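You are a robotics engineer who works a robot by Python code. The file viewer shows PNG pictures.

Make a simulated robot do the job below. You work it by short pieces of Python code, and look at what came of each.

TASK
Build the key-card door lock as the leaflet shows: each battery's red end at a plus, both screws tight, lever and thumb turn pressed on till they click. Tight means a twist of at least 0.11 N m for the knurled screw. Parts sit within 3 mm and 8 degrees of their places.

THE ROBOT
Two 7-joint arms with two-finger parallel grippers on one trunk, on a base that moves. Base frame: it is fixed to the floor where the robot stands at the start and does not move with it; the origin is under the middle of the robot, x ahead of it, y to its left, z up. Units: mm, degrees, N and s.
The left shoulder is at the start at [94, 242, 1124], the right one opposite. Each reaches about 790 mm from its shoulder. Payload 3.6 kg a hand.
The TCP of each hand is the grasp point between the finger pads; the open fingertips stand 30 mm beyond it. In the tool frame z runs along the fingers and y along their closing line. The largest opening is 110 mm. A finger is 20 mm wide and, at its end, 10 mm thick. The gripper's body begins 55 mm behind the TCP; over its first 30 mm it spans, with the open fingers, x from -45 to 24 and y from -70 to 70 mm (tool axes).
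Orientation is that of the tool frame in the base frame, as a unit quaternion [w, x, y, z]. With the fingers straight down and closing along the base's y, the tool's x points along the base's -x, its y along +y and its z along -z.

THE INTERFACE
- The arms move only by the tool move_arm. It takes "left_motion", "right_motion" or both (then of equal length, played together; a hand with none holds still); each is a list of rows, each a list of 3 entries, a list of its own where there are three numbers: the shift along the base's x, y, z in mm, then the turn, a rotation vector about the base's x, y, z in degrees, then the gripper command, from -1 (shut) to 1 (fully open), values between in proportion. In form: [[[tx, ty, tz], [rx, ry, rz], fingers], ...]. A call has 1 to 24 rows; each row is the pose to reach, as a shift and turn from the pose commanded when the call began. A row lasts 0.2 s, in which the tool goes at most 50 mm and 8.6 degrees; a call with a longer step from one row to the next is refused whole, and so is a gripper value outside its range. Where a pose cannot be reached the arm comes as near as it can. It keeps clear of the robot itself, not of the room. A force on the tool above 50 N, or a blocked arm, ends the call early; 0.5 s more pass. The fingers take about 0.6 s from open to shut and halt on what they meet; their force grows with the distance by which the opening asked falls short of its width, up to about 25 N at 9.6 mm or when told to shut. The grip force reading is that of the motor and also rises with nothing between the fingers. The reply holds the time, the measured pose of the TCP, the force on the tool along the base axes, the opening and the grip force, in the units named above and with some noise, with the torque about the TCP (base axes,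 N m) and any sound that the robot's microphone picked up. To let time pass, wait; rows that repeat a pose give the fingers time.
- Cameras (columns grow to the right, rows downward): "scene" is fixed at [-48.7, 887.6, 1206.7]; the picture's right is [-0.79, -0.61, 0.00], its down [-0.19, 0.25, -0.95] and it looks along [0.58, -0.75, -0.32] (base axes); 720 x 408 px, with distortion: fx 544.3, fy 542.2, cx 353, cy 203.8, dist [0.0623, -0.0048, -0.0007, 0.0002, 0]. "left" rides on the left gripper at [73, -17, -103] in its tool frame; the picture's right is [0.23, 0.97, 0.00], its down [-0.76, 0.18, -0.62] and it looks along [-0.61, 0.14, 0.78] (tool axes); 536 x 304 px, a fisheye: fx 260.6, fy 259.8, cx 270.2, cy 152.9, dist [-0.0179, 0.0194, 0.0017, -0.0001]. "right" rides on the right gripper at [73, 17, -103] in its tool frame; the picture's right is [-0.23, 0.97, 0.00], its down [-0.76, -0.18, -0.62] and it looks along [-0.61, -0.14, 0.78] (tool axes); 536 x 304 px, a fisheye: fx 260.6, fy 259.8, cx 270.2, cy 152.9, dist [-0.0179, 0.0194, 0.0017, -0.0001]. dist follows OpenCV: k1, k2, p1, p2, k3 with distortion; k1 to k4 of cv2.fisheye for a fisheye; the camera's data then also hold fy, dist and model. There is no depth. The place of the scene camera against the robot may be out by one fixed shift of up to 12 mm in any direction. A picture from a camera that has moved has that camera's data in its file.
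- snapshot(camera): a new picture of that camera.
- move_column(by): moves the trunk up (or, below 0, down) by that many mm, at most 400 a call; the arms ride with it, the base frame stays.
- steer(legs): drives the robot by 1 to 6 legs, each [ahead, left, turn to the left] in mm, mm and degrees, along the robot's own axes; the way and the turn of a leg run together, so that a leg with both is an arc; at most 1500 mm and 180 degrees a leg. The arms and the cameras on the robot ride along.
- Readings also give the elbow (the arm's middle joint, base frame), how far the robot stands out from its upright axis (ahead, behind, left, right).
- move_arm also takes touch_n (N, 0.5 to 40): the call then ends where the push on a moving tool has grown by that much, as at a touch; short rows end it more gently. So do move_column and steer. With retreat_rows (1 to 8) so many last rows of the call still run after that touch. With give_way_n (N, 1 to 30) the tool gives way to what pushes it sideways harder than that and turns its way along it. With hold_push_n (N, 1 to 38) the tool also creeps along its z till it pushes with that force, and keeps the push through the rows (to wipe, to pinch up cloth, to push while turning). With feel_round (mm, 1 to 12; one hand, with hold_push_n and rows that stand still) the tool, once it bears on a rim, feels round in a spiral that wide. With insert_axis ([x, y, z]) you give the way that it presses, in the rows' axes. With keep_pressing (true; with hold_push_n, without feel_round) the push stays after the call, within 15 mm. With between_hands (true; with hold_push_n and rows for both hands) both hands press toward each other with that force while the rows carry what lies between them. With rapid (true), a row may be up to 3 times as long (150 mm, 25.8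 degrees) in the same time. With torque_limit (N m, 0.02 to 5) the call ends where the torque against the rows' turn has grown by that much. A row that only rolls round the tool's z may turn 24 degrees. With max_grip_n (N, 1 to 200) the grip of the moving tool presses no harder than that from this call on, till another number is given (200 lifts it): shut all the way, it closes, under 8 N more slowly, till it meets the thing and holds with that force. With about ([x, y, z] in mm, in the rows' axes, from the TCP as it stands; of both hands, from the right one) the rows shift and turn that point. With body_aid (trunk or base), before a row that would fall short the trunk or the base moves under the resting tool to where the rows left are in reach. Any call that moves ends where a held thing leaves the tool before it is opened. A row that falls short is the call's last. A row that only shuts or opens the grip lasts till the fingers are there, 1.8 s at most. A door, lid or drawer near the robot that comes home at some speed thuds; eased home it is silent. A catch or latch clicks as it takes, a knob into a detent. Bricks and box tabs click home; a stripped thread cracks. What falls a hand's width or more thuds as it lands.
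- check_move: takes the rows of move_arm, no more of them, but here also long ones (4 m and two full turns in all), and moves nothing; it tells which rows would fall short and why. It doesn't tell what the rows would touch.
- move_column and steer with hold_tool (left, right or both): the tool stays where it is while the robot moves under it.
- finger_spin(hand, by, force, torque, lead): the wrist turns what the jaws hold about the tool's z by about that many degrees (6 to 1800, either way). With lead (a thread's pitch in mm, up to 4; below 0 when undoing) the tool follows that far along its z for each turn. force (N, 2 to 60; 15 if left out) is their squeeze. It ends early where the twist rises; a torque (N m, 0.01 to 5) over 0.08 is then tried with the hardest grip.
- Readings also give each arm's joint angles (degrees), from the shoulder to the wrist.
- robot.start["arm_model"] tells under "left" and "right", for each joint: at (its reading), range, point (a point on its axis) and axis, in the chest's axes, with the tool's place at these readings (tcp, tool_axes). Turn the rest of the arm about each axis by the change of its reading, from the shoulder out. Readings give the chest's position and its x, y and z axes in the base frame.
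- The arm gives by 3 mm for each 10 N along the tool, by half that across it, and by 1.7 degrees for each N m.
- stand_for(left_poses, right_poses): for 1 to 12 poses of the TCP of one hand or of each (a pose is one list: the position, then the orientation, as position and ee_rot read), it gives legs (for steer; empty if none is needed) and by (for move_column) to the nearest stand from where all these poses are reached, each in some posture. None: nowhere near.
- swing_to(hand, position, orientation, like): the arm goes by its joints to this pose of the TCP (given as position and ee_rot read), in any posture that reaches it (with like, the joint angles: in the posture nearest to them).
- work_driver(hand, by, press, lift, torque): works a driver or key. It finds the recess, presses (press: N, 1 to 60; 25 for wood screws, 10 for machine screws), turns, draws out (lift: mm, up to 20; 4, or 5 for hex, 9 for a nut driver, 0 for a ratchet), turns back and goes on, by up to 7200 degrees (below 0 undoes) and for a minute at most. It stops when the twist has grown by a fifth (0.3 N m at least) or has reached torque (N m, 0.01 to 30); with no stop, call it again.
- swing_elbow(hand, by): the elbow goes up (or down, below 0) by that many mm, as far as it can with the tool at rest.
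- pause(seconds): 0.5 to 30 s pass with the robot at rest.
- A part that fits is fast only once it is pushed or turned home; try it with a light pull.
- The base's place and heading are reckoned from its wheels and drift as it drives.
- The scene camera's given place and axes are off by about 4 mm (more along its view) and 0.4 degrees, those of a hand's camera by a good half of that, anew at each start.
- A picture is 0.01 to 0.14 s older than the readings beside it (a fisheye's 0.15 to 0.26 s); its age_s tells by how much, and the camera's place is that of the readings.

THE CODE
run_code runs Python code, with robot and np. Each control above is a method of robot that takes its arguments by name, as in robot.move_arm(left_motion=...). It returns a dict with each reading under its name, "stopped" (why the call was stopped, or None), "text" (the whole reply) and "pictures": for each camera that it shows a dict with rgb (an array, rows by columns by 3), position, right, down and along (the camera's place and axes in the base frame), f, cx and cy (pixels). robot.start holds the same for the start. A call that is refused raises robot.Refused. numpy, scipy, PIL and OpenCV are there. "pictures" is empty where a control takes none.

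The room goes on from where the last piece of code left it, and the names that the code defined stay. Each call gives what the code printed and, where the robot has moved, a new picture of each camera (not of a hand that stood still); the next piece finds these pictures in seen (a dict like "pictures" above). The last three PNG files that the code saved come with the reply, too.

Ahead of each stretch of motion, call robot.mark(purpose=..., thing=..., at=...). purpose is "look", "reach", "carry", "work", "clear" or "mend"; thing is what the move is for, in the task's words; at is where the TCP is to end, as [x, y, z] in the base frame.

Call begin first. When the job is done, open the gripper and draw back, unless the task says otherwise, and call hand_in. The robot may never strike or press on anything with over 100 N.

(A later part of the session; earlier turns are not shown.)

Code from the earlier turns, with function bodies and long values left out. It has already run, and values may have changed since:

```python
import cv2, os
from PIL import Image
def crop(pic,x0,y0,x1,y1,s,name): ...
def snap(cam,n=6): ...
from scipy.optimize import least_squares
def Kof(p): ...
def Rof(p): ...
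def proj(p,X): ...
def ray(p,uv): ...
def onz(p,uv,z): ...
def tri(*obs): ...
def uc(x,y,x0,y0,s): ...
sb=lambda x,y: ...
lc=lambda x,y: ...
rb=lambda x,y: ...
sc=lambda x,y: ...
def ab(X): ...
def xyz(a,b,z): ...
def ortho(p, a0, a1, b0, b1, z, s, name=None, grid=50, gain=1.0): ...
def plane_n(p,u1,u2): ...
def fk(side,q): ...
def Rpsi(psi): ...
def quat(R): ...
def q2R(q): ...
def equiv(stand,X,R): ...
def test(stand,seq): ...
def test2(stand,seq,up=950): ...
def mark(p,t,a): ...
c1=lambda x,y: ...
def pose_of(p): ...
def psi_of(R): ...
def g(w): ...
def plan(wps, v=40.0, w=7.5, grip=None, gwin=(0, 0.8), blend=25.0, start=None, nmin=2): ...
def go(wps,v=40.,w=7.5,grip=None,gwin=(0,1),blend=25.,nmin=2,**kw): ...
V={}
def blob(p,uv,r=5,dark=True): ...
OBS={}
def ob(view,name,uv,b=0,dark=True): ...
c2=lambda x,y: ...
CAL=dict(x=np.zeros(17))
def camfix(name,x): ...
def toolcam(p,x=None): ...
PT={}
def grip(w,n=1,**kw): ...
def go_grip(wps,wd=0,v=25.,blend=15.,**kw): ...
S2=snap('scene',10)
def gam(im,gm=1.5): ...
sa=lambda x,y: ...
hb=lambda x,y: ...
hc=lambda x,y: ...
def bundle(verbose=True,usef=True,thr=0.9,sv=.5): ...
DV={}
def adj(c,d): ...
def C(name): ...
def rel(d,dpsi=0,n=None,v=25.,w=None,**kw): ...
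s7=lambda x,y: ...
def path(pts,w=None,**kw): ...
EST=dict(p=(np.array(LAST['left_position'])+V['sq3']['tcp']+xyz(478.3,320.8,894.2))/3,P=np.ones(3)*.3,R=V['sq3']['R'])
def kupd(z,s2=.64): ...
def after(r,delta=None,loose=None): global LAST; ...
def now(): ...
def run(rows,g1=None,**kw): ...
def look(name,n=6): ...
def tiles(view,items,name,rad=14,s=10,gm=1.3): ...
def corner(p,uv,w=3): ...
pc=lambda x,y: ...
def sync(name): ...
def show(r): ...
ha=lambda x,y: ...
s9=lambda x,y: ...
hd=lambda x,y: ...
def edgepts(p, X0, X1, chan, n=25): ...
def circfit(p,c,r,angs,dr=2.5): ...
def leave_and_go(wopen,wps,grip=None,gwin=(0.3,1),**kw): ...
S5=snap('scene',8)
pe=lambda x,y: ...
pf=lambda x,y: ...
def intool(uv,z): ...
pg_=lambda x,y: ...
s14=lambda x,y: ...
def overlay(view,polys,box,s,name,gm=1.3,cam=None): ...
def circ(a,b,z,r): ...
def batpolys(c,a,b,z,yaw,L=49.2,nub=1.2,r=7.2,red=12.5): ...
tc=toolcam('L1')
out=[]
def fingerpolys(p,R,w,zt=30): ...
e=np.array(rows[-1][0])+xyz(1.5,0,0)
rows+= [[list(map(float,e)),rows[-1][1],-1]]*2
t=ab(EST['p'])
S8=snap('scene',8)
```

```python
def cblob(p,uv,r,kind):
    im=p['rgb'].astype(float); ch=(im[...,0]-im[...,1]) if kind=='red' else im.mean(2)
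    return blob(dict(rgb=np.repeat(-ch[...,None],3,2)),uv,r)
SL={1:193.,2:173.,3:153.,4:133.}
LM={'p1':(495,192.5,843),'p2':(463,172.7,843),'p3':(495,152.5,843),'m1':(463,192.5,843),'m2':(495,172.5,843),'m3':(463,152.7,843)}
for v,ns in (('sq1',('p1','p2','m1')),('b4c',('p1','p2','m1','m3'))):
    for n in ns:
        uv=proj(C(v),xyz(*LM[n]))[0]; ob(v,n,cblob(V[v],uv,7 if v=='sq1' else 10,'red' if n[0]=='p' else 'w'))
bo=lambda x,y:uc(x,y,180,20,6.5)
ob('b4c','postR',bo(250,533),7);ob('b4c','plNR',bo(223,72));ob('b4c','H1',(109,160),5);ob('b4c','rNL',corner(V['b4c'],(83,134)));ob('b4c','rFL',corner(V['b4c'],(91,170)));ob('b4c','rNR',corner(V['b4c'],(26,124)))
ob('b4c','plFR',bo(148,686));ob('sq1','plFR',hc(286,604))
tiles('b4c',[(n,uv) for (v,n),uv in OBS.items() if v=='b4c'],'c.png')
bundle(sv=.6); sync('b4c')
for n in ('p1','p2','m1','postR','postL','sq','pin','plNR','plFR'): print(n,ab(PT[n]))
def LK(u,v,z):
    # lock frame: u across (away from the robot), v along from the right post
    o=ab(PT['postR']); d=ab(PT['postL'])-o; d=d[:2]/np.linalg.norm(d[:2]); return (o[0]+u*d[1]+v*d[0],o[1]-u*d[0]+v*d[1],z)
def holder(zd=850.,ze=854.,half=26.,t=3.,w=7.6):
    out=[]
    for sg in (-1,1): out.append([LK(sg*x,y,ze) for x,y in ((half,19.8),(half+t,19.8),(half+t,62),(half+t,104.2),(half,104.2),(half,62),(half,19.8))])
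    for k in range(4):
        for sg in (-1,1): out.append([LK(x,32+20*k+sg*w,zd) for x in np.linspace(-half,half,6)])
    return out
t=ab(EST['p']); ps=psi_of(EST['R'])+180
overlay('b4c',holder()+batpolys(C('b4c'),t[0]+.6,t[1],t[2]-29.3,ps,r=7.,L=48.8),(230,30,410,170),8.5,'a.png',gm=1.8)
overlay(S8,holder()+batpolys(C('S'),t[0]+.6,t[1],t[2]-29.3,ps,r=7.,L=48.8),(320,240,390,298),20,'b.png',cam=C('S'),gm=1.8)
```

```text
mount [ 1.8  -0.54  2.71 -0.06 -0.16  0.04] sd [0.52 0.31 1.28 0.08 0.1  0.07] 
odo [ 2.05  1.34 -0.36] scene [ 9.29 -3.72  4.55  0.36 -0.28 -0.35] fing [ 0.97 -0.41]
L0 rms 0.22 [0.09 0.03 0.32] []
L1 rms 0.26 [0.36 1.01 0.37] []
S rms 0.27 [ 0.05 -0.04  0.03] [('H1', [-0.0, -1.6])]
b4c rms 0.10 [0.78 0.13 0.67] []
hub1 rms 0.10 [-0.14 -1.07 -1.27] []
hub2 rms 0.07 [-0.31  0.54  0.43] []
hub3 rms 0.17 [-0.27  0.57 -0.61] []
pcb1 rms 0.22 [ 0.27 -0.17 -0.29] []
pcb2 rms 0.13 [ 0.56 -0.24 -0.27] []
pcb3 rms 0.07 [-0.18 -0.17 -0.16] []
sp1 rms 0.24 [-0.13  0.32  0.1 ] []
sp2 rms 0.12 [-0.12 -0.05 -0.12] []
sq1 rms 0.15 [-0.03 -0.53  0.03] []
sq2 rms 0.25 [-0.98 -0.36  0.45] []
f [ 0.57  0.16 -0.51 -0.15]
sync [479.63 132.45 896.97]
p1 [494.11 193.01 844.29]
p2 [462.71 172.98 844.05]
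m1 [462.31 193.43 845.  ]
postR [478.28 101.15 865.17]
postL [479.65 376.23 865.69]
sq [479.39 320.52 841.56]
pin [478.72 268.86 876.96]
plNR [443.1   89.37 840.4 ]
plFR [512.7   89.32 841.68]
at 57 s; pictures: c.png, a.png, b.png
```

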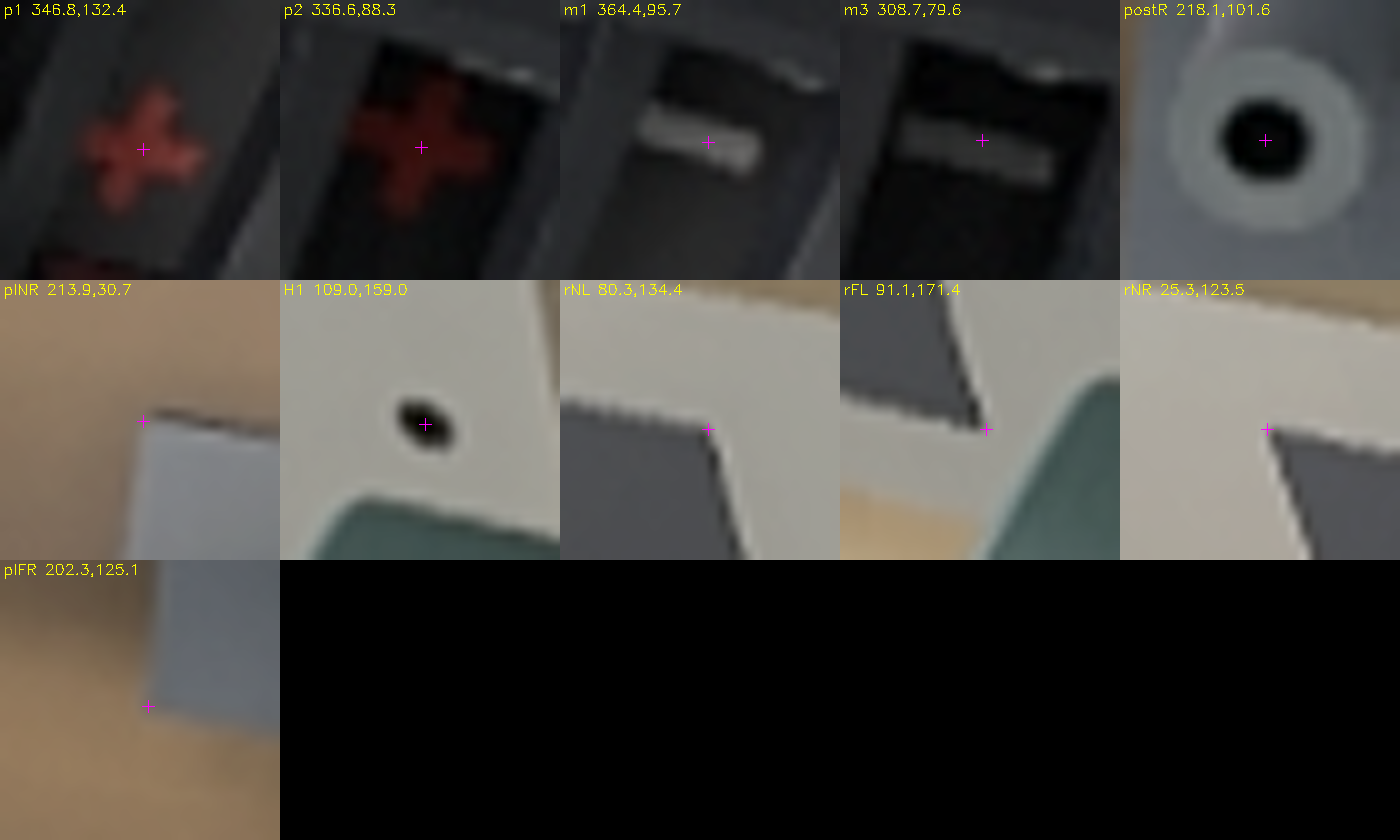

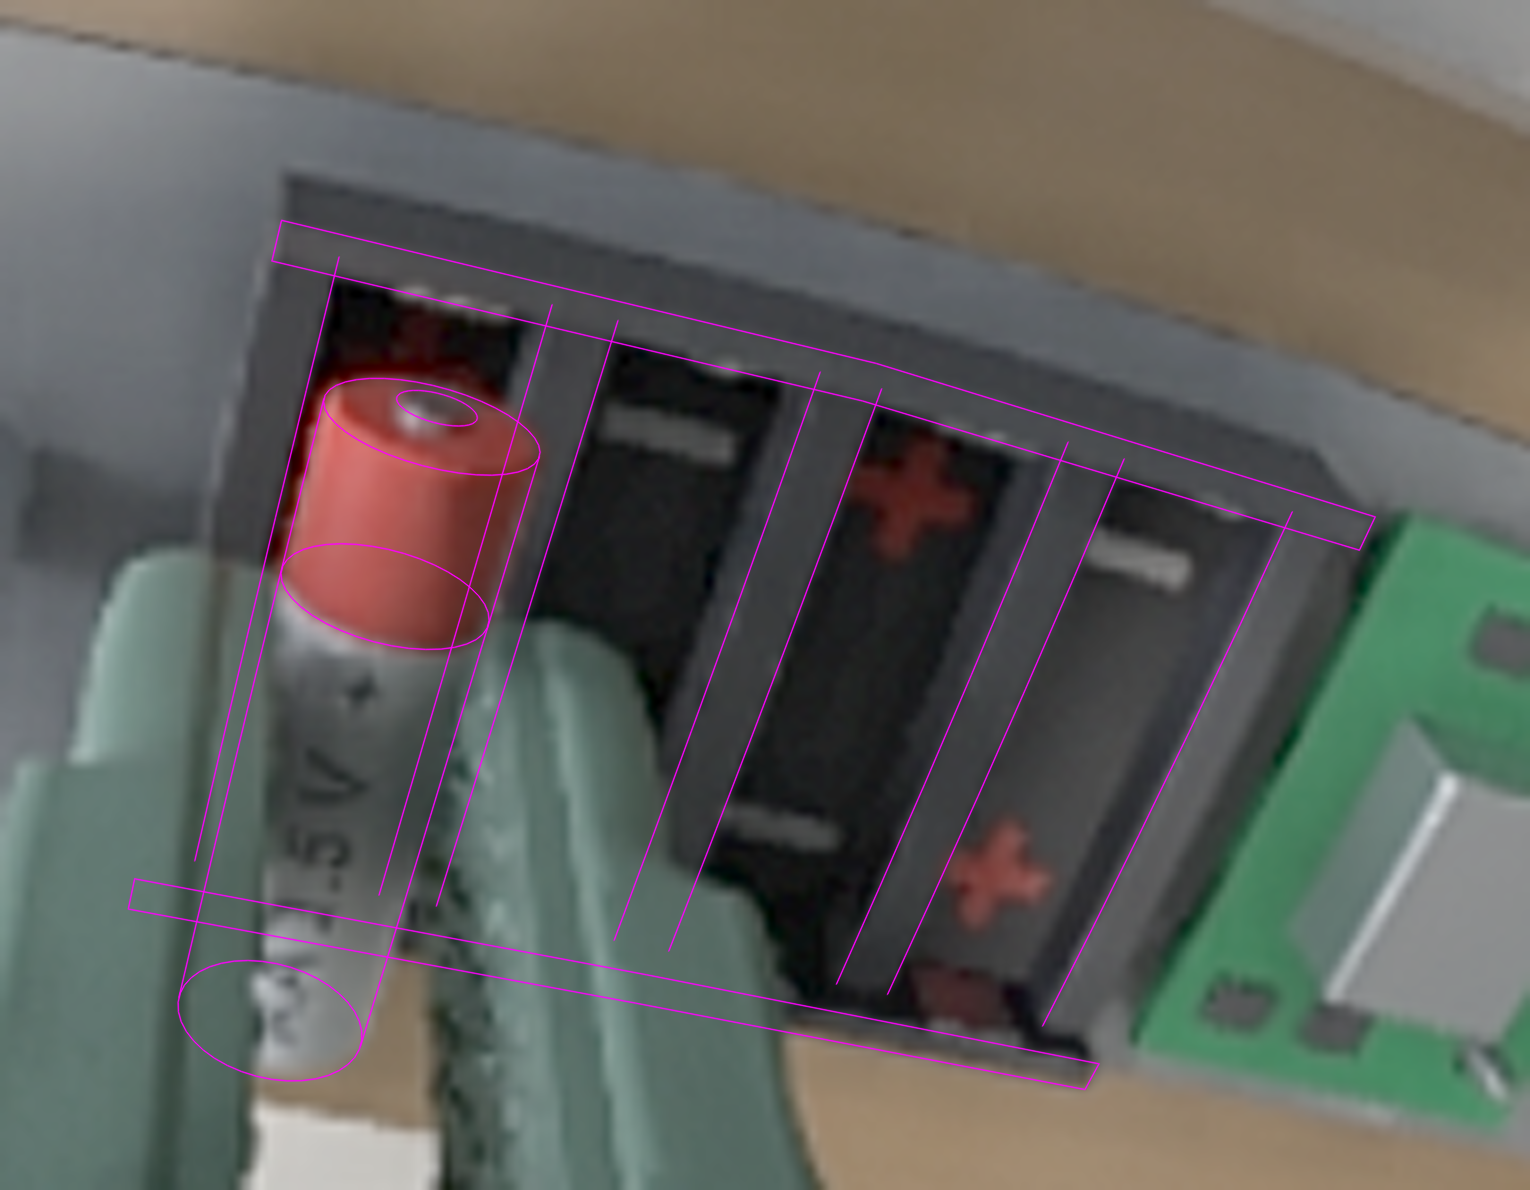

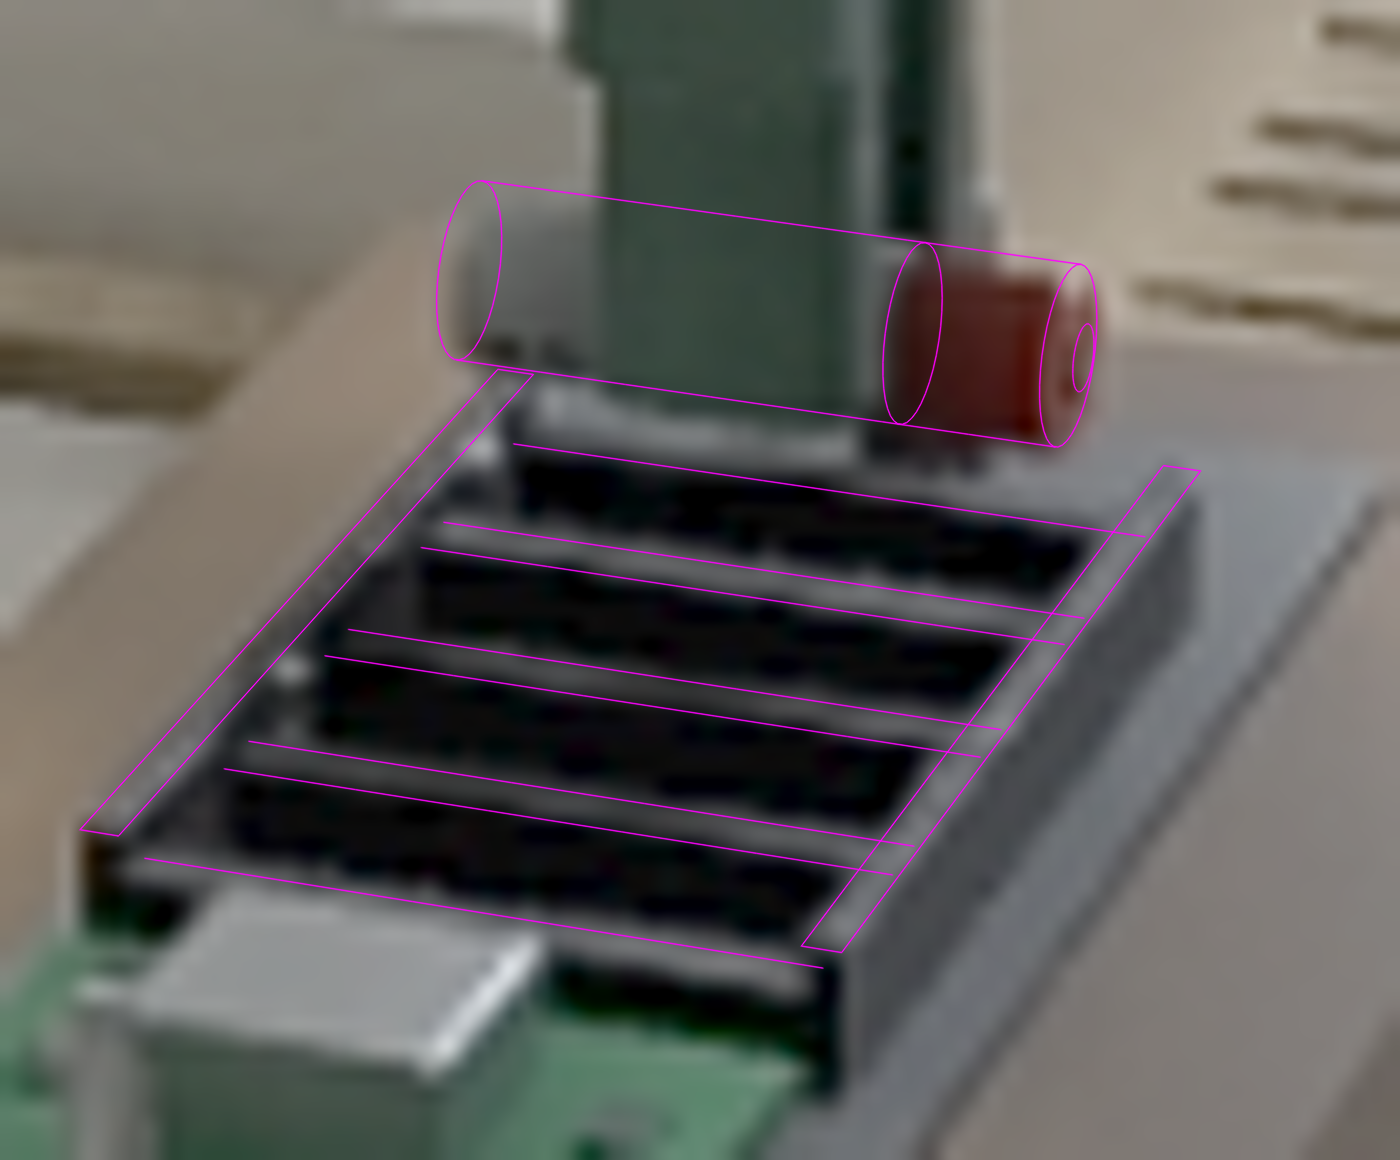

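```python
mark('carry','battery',xyz(478.2,133.1,882))
r=path([(-1.4,0.7,-2.0*i) for i in range(1,11)],touch_n=3)
p=look('b4d')
t=ab(EST['p']); ps=psi_of(EST['R'])+180
overlay('b4d',batpolys(C('b4d'),t[0]+.6,t[1],t[2]-29.3,ps,r=7.,L=48.8),(200,30,400,180),6,'a.png',gm=1.8)
S8=snap('scene',8);overlay(S8,[],(320,240,390,298),16,'b.png',cam=C('S'),gm=1.8)
```

```text
stop: stopped in row 9 (left hand): the force on the tool changed by as much as was asked; the commanded pose now li | est [477.64 132.99 881.86] read [477.23 133.39 881.2 ] psi -0.4 tilt [-0.09 -0.07] 
   F [-0.3  -0.64  1.7 ] M [ 0.01  0.03 -0.01] w 13.1 gf 24.7 q [68.8, 132.6, -89.8, 127.4, 111.8, -67.1, 56.7] elbow [ 269.  263. 1224.] t 59.8
at 60 s; pictures: scene, left, a.png, b.png
```

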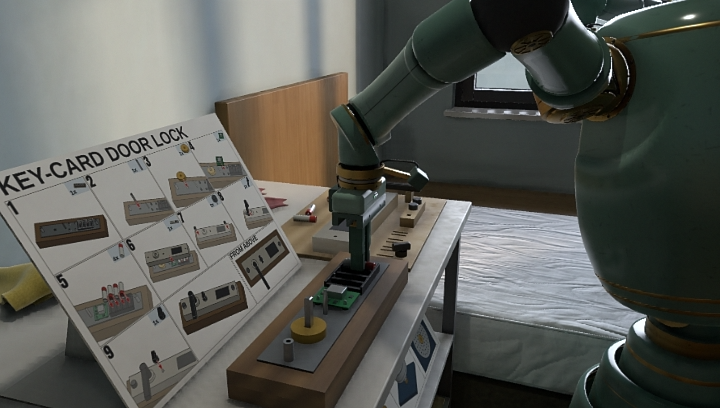

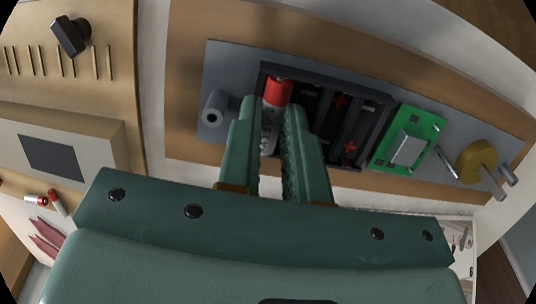

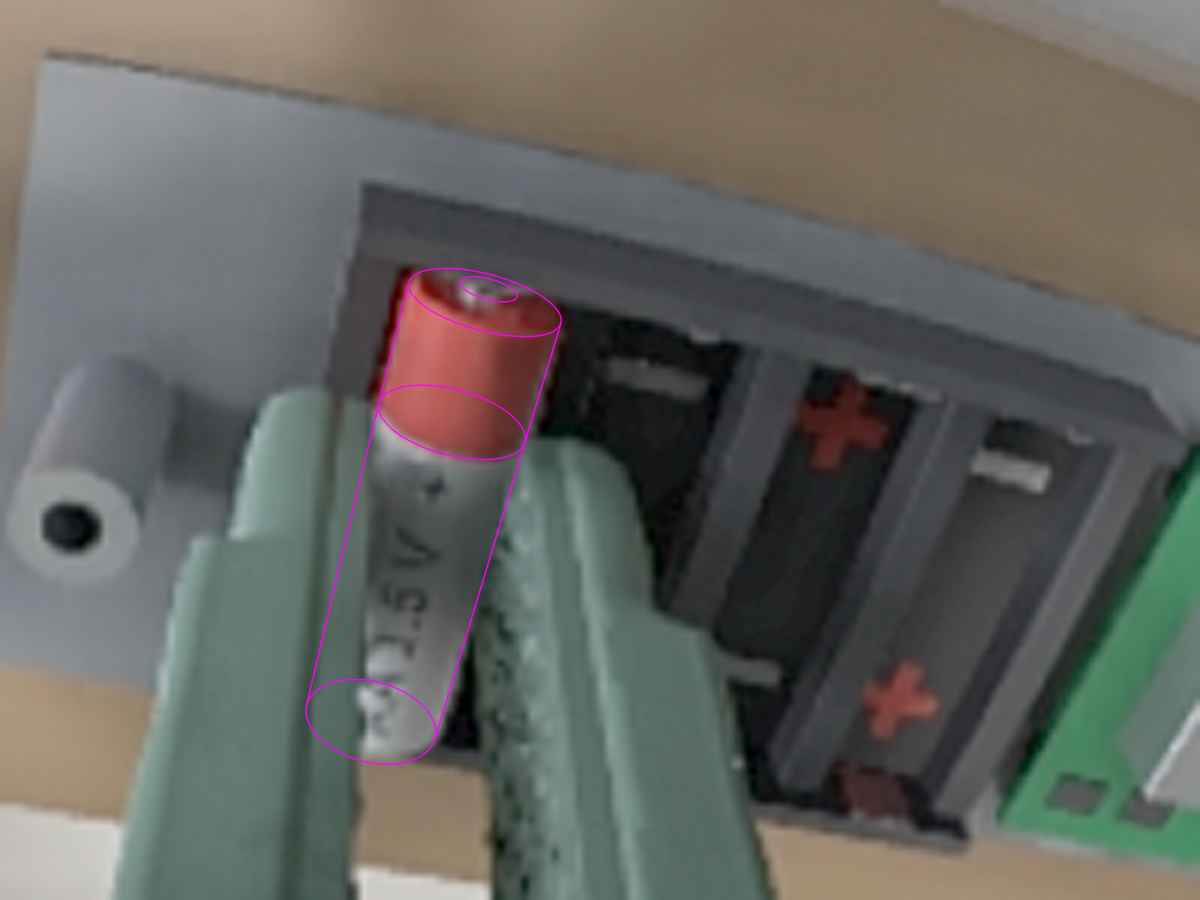

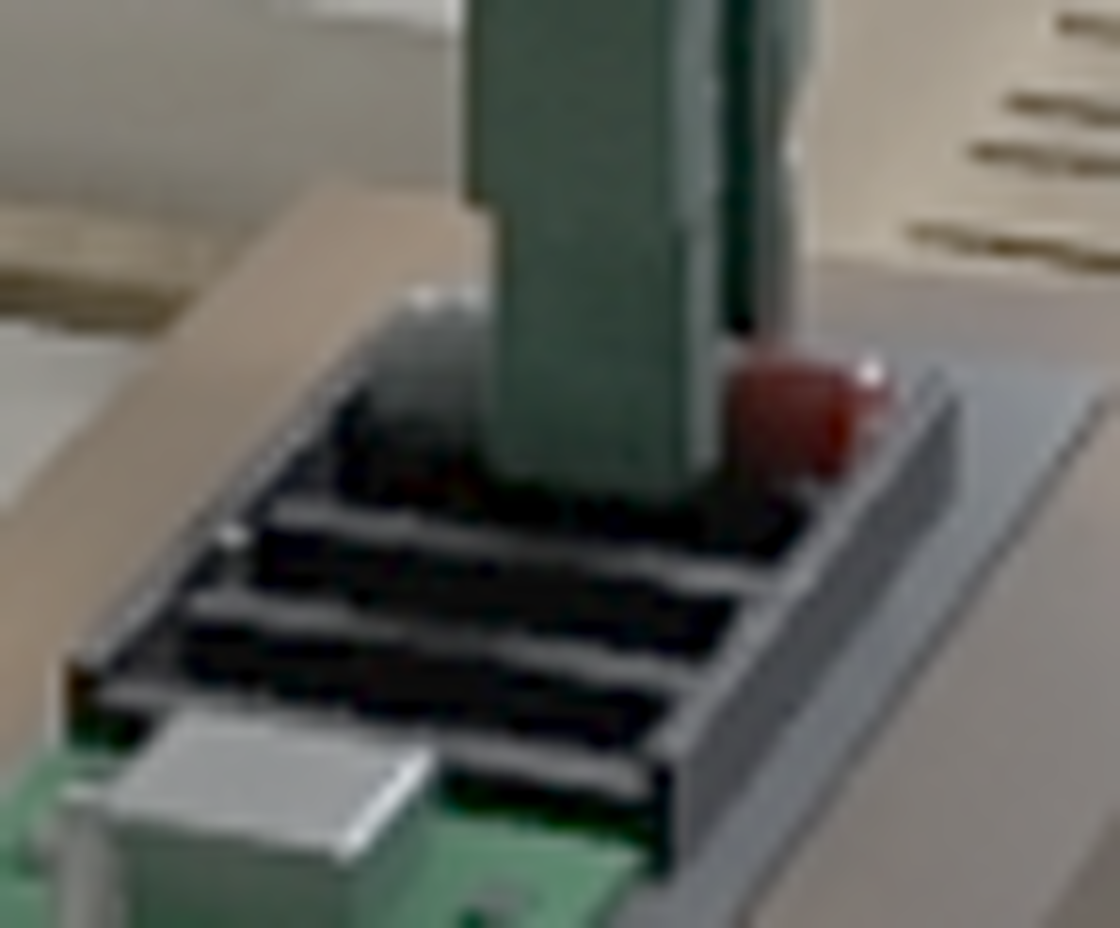

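```python
from scipy.optimize import minimize
def fitbat(view,a,b,yaw,z=812.6,name=None):
    c=C(view); im=V[view]['rgb'].astype(np.float32)
    P=lambda x:batpolys(c,x[0],x[1],z,x[2],r=7.,L=48.8,red=12.3)
    uv=np.vstack([proj(c,[xyz(*q) for q in pl]) for pl in P((a,b,yaw))]); x0,y0=np.maximum(0,uv.min(0).astype(int)-10); x1,y1=uv.max(0).astype(int)+11; s=6
    sub=cv2.resize(im[y0:y1,x0:x1],None,fx=s,fy=s,interpolation=cv2.INTER_LINEAR)+1
    rr=np.log(sub[...,0]/sub[...,1]); yy=np.log(sub[...,0]/sub[...,2])
    red=np.clip((rr-.55)/.25,-1,1); wh=np.clip((.2-yy)/.12,-1,1)
    def hull(pls):
        u=np.vstack([proj(c,[xyz(*q) for q in pl]) for pl in pls]); u=((u-[x0,y0]+.5)*s-.5)
        m=np.zeros(red.shape,np.uint8); cv2.fillConvexPoly(m,cv2.convexHull(np.int32(u*16)),255,cv2.LINE_AA,4); return m/255.
    def f(x):
        p=P(x); return -(hull([p[0],p[1]])*np.maximum(red,wh)).sum()-.3*(hull([p[1],p[3]])*red).sum()
    x0_=np.array([a,b,yaw],float)
    r=minimize(f,x0_,method='Nelder-Mead',options=dict(initial_simplex=np.vstack([x0_,x0_+np.diag([2,2,3])]),xatol=.03,fatol=2))
    if name: overlay(view,P(r.x),(x0,y0,x1,y1),8,name)
    return r.x
B3=fitbat('pcb1',692,-124.5,187); print(B3,fitbat('pcb2',692,-124.5,187))
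B2=fitbat('pcb1',701,-176,100); print(B2,fitbat('pcb2',701,-176,100))
B1=fitbat('L1',681,-284,58); print(B1)
mark('clear','battery',xyz(478,133,930))
r=path([(0,0,0.6)]*2,w=22)
mark('reach','battery',xyz(B3[0],B3[1],870))
r=go([(478,133,945,0),(B3[0],B3[1],930,B3[2]-180),(B3[0],B3[1],870,B3[2]-180)],blend=40)
p=look('b3a'); B3=fitbat('b3a',*B3,name='a.png'); print(B3)
S8=snap('scene',8);overlay(S8,batpolys(C('S'),*LK(0,32,851),179.7,r=7,L=48.8),(320,240,390,298),16,'b.png',cam=C('S'),gm=1.8)
```

```text
[ 690.59 -125.76  186.23] [ 691.03 -125.25  186.64]
[ 701.53 -178.5   102.81] [ 701.98 -178.14  103.09]
[ 680.61 -282.94   59.36]
stop:  | est [477.06 132.6  882.6 ] read [476.47 133.32 882.6 ] psi -0.4 tilt [-0.11 -0.05] 
   F [-0.44 -0.39  0.5 ] M [-0.01  0.03 -0.02] w 21.7 gf 0.0 q [68.7, 132.7, -89.7, 127.5, 111.9, -67.1, 56.7] elbow [ 269.  263. 1227.] t 60.3
stop:  | est [ 691.56 -125.98  870.13] read [ 692.06 -126.44  870.3 ] psi 6.3 tilt [-0.11 -0.02] 
   F [-0.08 -0.6  -0.2 ] M [-0.    0.02  0.  ] w 21.7 gf 0.1 q [55.5, 62.5, -33.0, 79.1, 110.6, -123.2, 98.7] elbow [ 486.   74. 1025.] t 63.4
[ 689.48 -124.65  186.82]
at 63 s; pictures: scene, left, a.png, b.png
```

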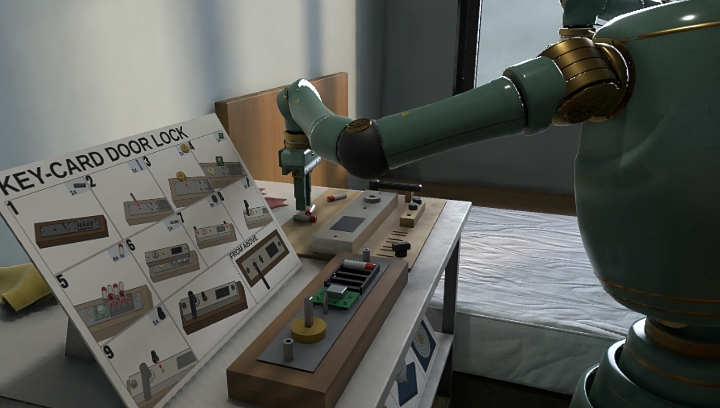

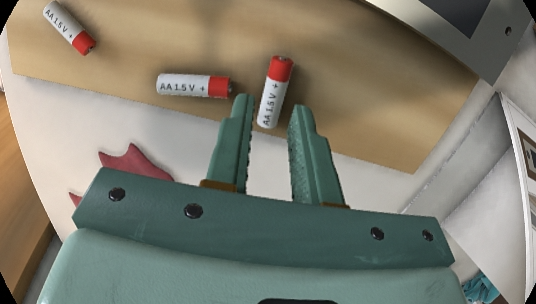

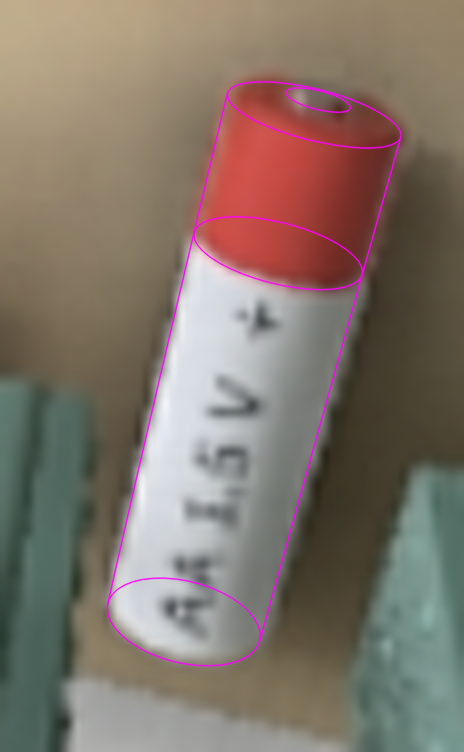

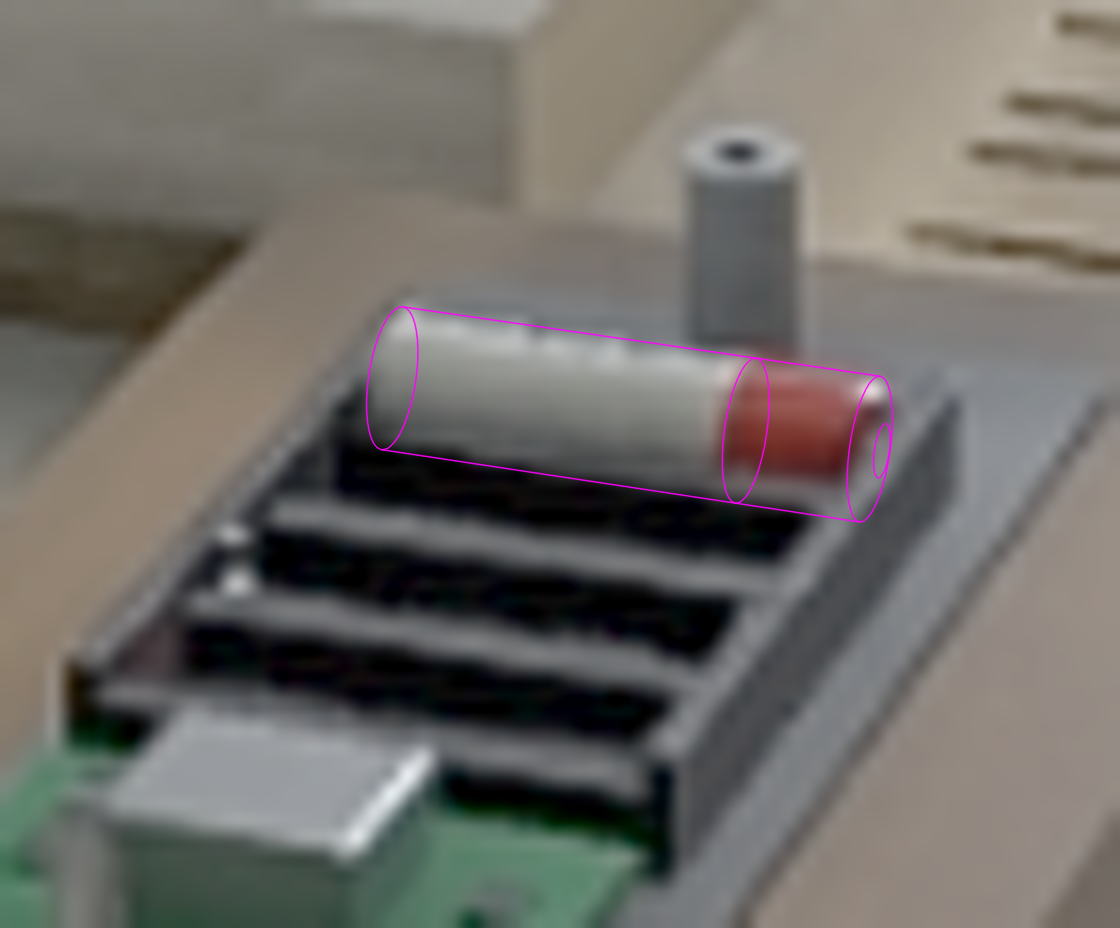

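```python
def locate(view,sv=.8,verbose=True):
    it=[(n,uv) for (v,n),uv in OBS.items() if v==view and n in PT]
    X=np.array([PT[n] for n,_ in it]);U=np.array([u for _,u in it])
    f=lambda d:np.r_[d/np.r_[[sv]*3,[.07]*3],(proj(adj(camfix(view,CAL['x']),d),X)-U).ravel()/.45]
    s=least_squares(f,np.zeros(6),loss='soft_l1',f_scale=2); DV[view]=s.x
    if verbose: print('locate',ab(s.x[:3]),s.x[3:],{n:np.round(e*.45,1).tolist() for (n,_),e in zip(it,s.fun[6:].reshape(-1,2))})
    sync(view)
def auto(view,blobs={},corners=(),reds=(),whites=()):
    c=C(view)
    for n,r_ in blobs.items(): ob(view,n,proj(c,PT[n])[0],r_)
    for n in corners: ob(view,n,corner(V[view],tuple(proj(c,PT[n])[0]),4))
    for n in reds: ob(view,n,cblob(V[view],proj(c,PT[n])[0],10,'red'))
    for n in whites: ob(view,n,cblob(V[view],proj(c,PT[n])[0],10,'w'))
auto('b3a',{'H1':6},('rFL',)); locate('b3a')
B3=fitbat('b3a',*B3); print(B3,fitbat('b3a',*B2),fitbat('b3a',*B1))
def grab_bat(Bx,psi,z=842.0):
    mark('reach','battery',xyz(Bx[0],Bx[1],z))
    return go_grip([(Bx[0],Bx[1],858,psi),(Bx[0],Bx[1],z,psi)],v=15,blend=5)
r=grab_bat(B3,B3[2]-180)
assert 12<r['left_grip_width']<14.5
ZB=EST['p'][2]-812.6; print(ZB)
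s=LK(0,72,896)
mark('carry','battery',xyz(*s))
r=go([(B3[0],B3[1],935,B3[2]-180),(s[0],s[1],945,-.28),(s[0],s[1],896,-.28)],blend=40)
p=look('b3c'); auto('b3c',{'postR':7,'H1':5},('rNL','plNR'),whites=('m1',)); locate('b3c')
def batcheck(view,da,dz,red,box=(200,30,380,170)):
    t=ab(EST['p']); ps=psi_of(EST['R'])+red
    overlay(view,holder()+batpolys(C(view),t[0]+da,t[1],t[2]-dz,ps,r=7.,L=48.8),box,8,'a.png',gm=1.8)
    S=snap('scene',8)
    overlay(S,holder()+batpolys(C('S'),t[0]+da,t[1],t[2]-dz,ps,r=7.,L=48.8),(315,245,385,300),18,'b.png',cam=C('S'),gm=1.8)
batcheck('b3c',0,ZB,180)
```

```text
locate [ 1.05 -0.2  -0.29] [ 0.   -0.01 -0.02] {'H1': [0.1, 0.4], 'rFL': [-0.3, -0.2]}
sync [ 692.61 -126.18  869.84]
[ 690.45 -124.96  186.68] [ 701.27 -177.96  102.87] [ 679.83 -283.15   58.49]
stop:  | est [ 690.3  -124.5   842.19] read [ 689.26 -123.99  842.4 ] psi 7.0 tilt [0.12 0.09] 
   F [-1.    1.15 -0.2 ] M [-0.03  0.03 -0.03] w 12.8 gf 25.5 q [51.9, 61.8, -32.6, 78.7, 106.5, -118.1, 96.0] elbow [ 482.   76. 1015.] t 65.1
29.586741321063073
stop:  | est [477.63 174.38 896.65] read [476.87 175.74 897.  ] psi -0.7 tilt [0.16 0.05] 
   F [-0.25 -0.13  0.2 ] M [-0.02 -0.    0.02] w 12.8 gf 25.6 q [70.1, 137.5, -90.9, 123.0, 117.0, -68.5, 45.8] elbow [ 240.  260. 1234.] t 68.4
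locate [ 0.27  0.14 -0.37] [-0.   -0.03 -0.11] {'postR': [0.5, -0.3], 'H1': [-0.2, 0.2], 'rNL': [-0.7, 0.1], 'plNR': [0.9, -1.4], 'm1': [-1.7, 7.7]}
sync [477.9  174.52 896.28]
at 68 s; pictures: scene, left, a.png, b.png
```

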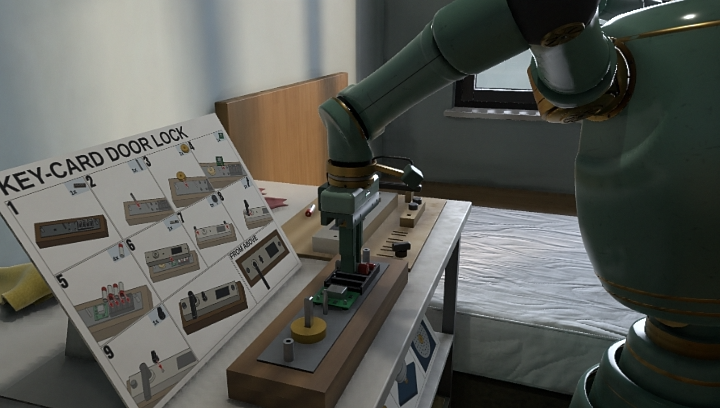

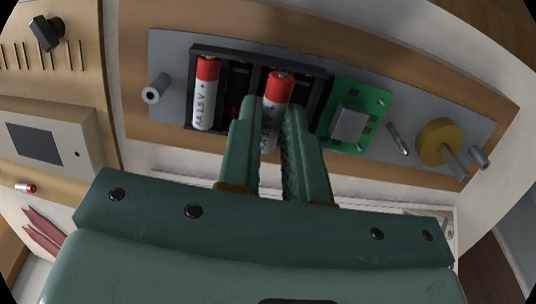

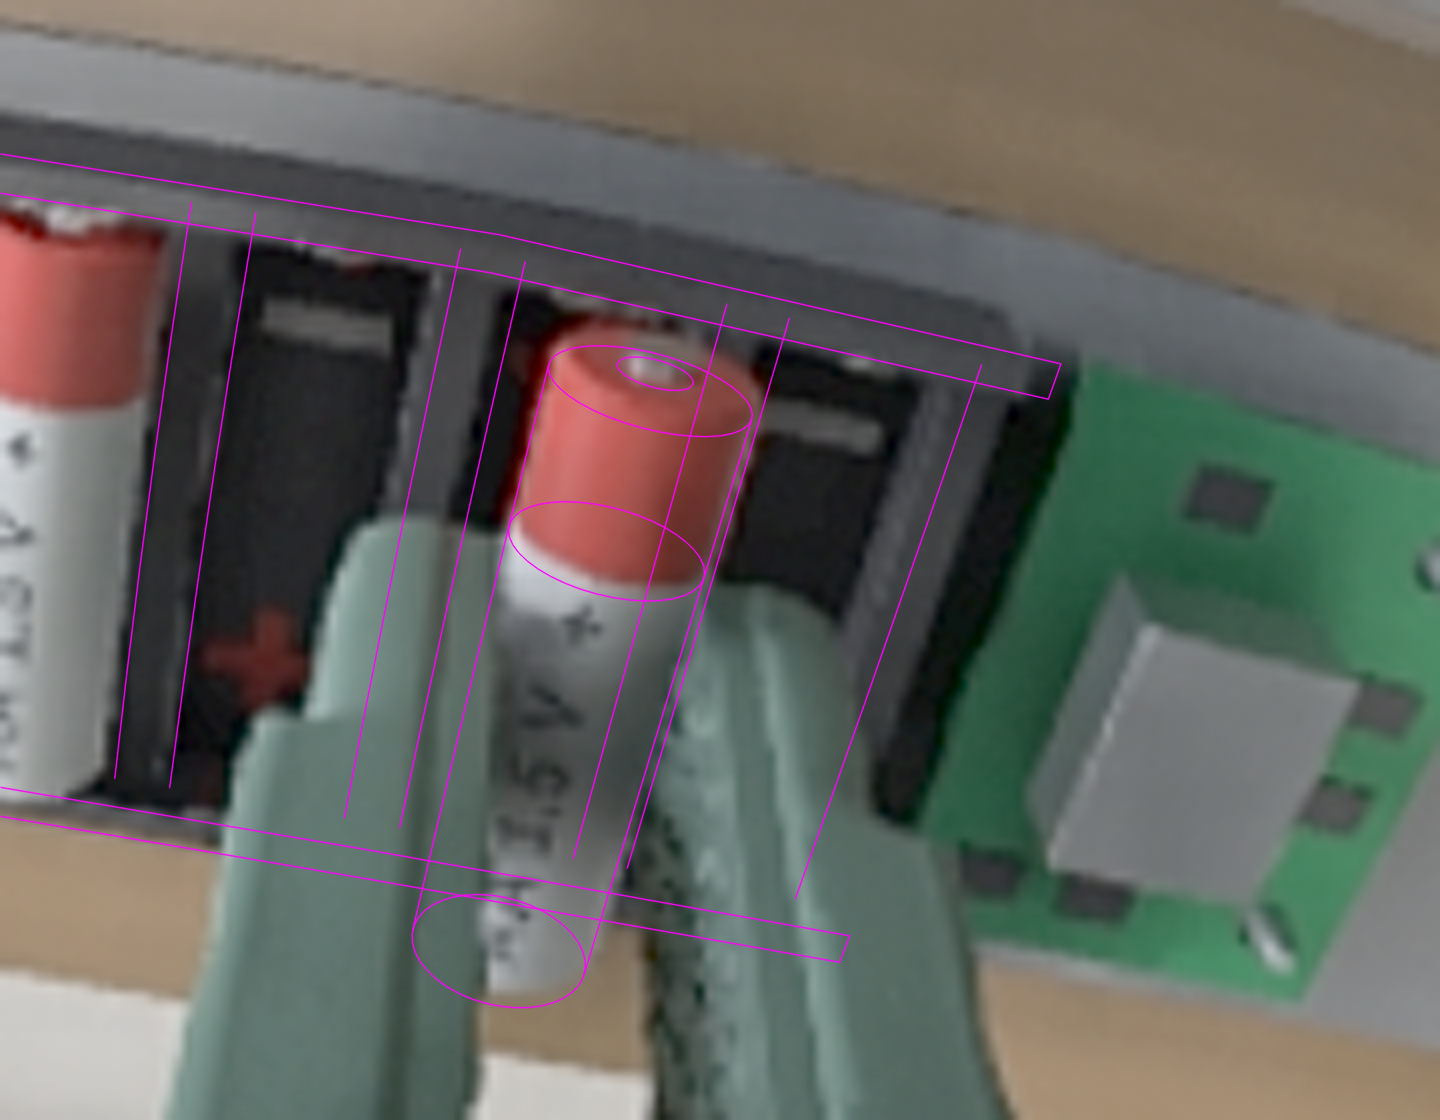

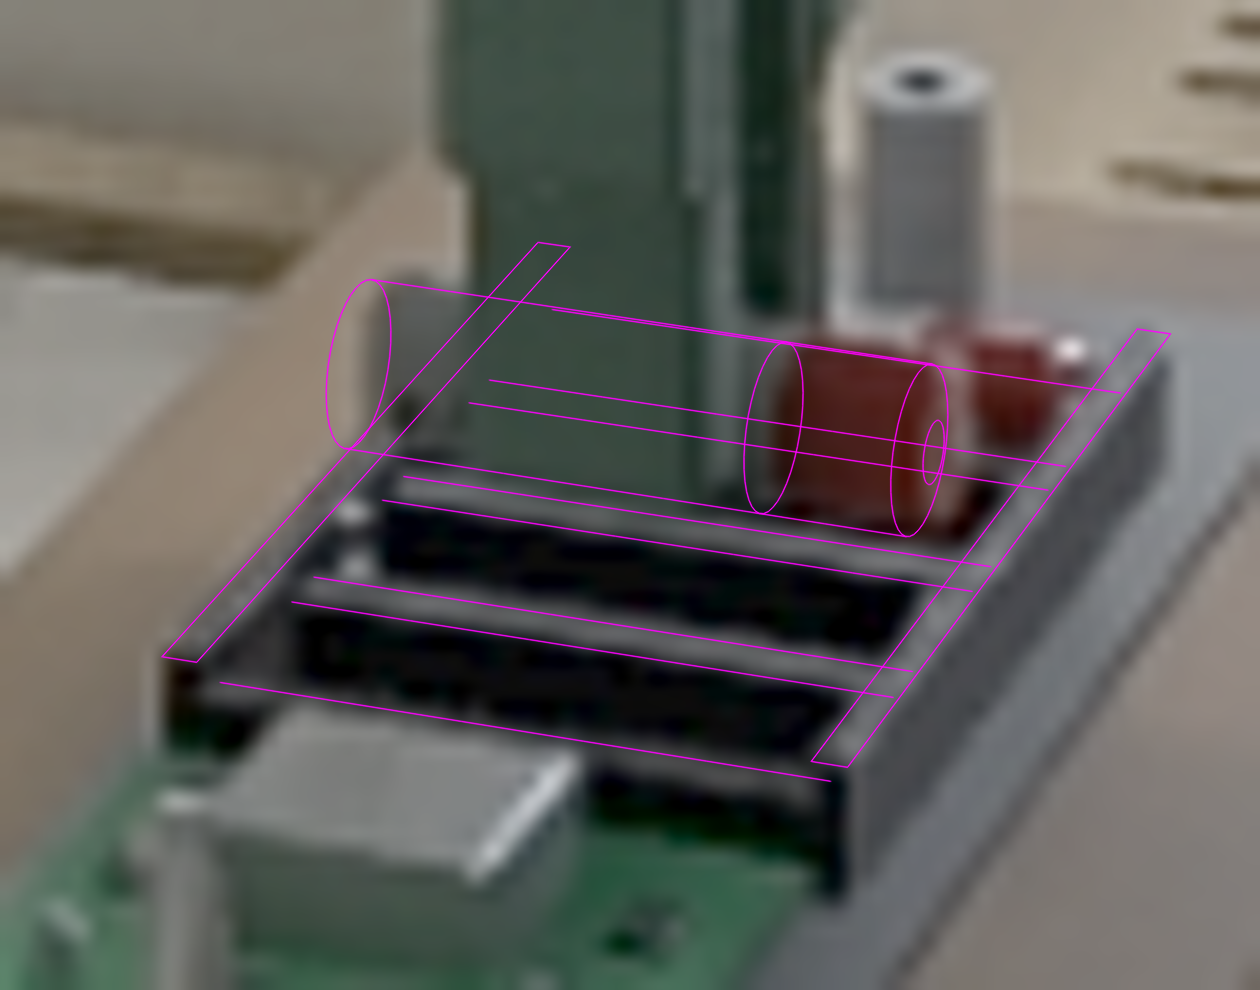

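```python
bc=lambda x,y:uc(x,y,200,30,8)
OBS.pop(('b3c','m1'))
PT['m3']=xyz(*LK(-16,52,844.3));PT['p3']=xyz(*LK(15.6,52,844.3))
ob('b3c','m3',bc(326,326));ob('b3c','p3',bc(263,663));ob('b3c','m1',bc(820,425))
ob('b3c','postR',(150,95),6); auto('b3c',{'postL':4})
tiles('b3c',[(n,uv) for (v,n),uv in OBS.items() if v=='b3c']+[('pin?',proj(C('b3c'),PT['pin'])[0])],'c.png')
locate('b3c',sv=3); print(V['b3c']['age_s'])
batcheck('b3c',-1,ZB,180)
```

```text
locate [-0.93  1.46  1.63] [-0.   0.  -0.1] {'postR': [-0.3, -0.1], 'H1': [-0.1, -0.2], 'rNL': [-0.3, -0.2], 'plNR': [0.2, -0.3], 'm3': [-0.2, 0.3], 'p3': [0.3, 0.2], 'm1': [0.3, 0.2], 'postL': [-0.4, -0.0]}
sync [476.69 175.84 898.28]
0.192
at 68 s; pictures: c.png, a.png, b.png
```

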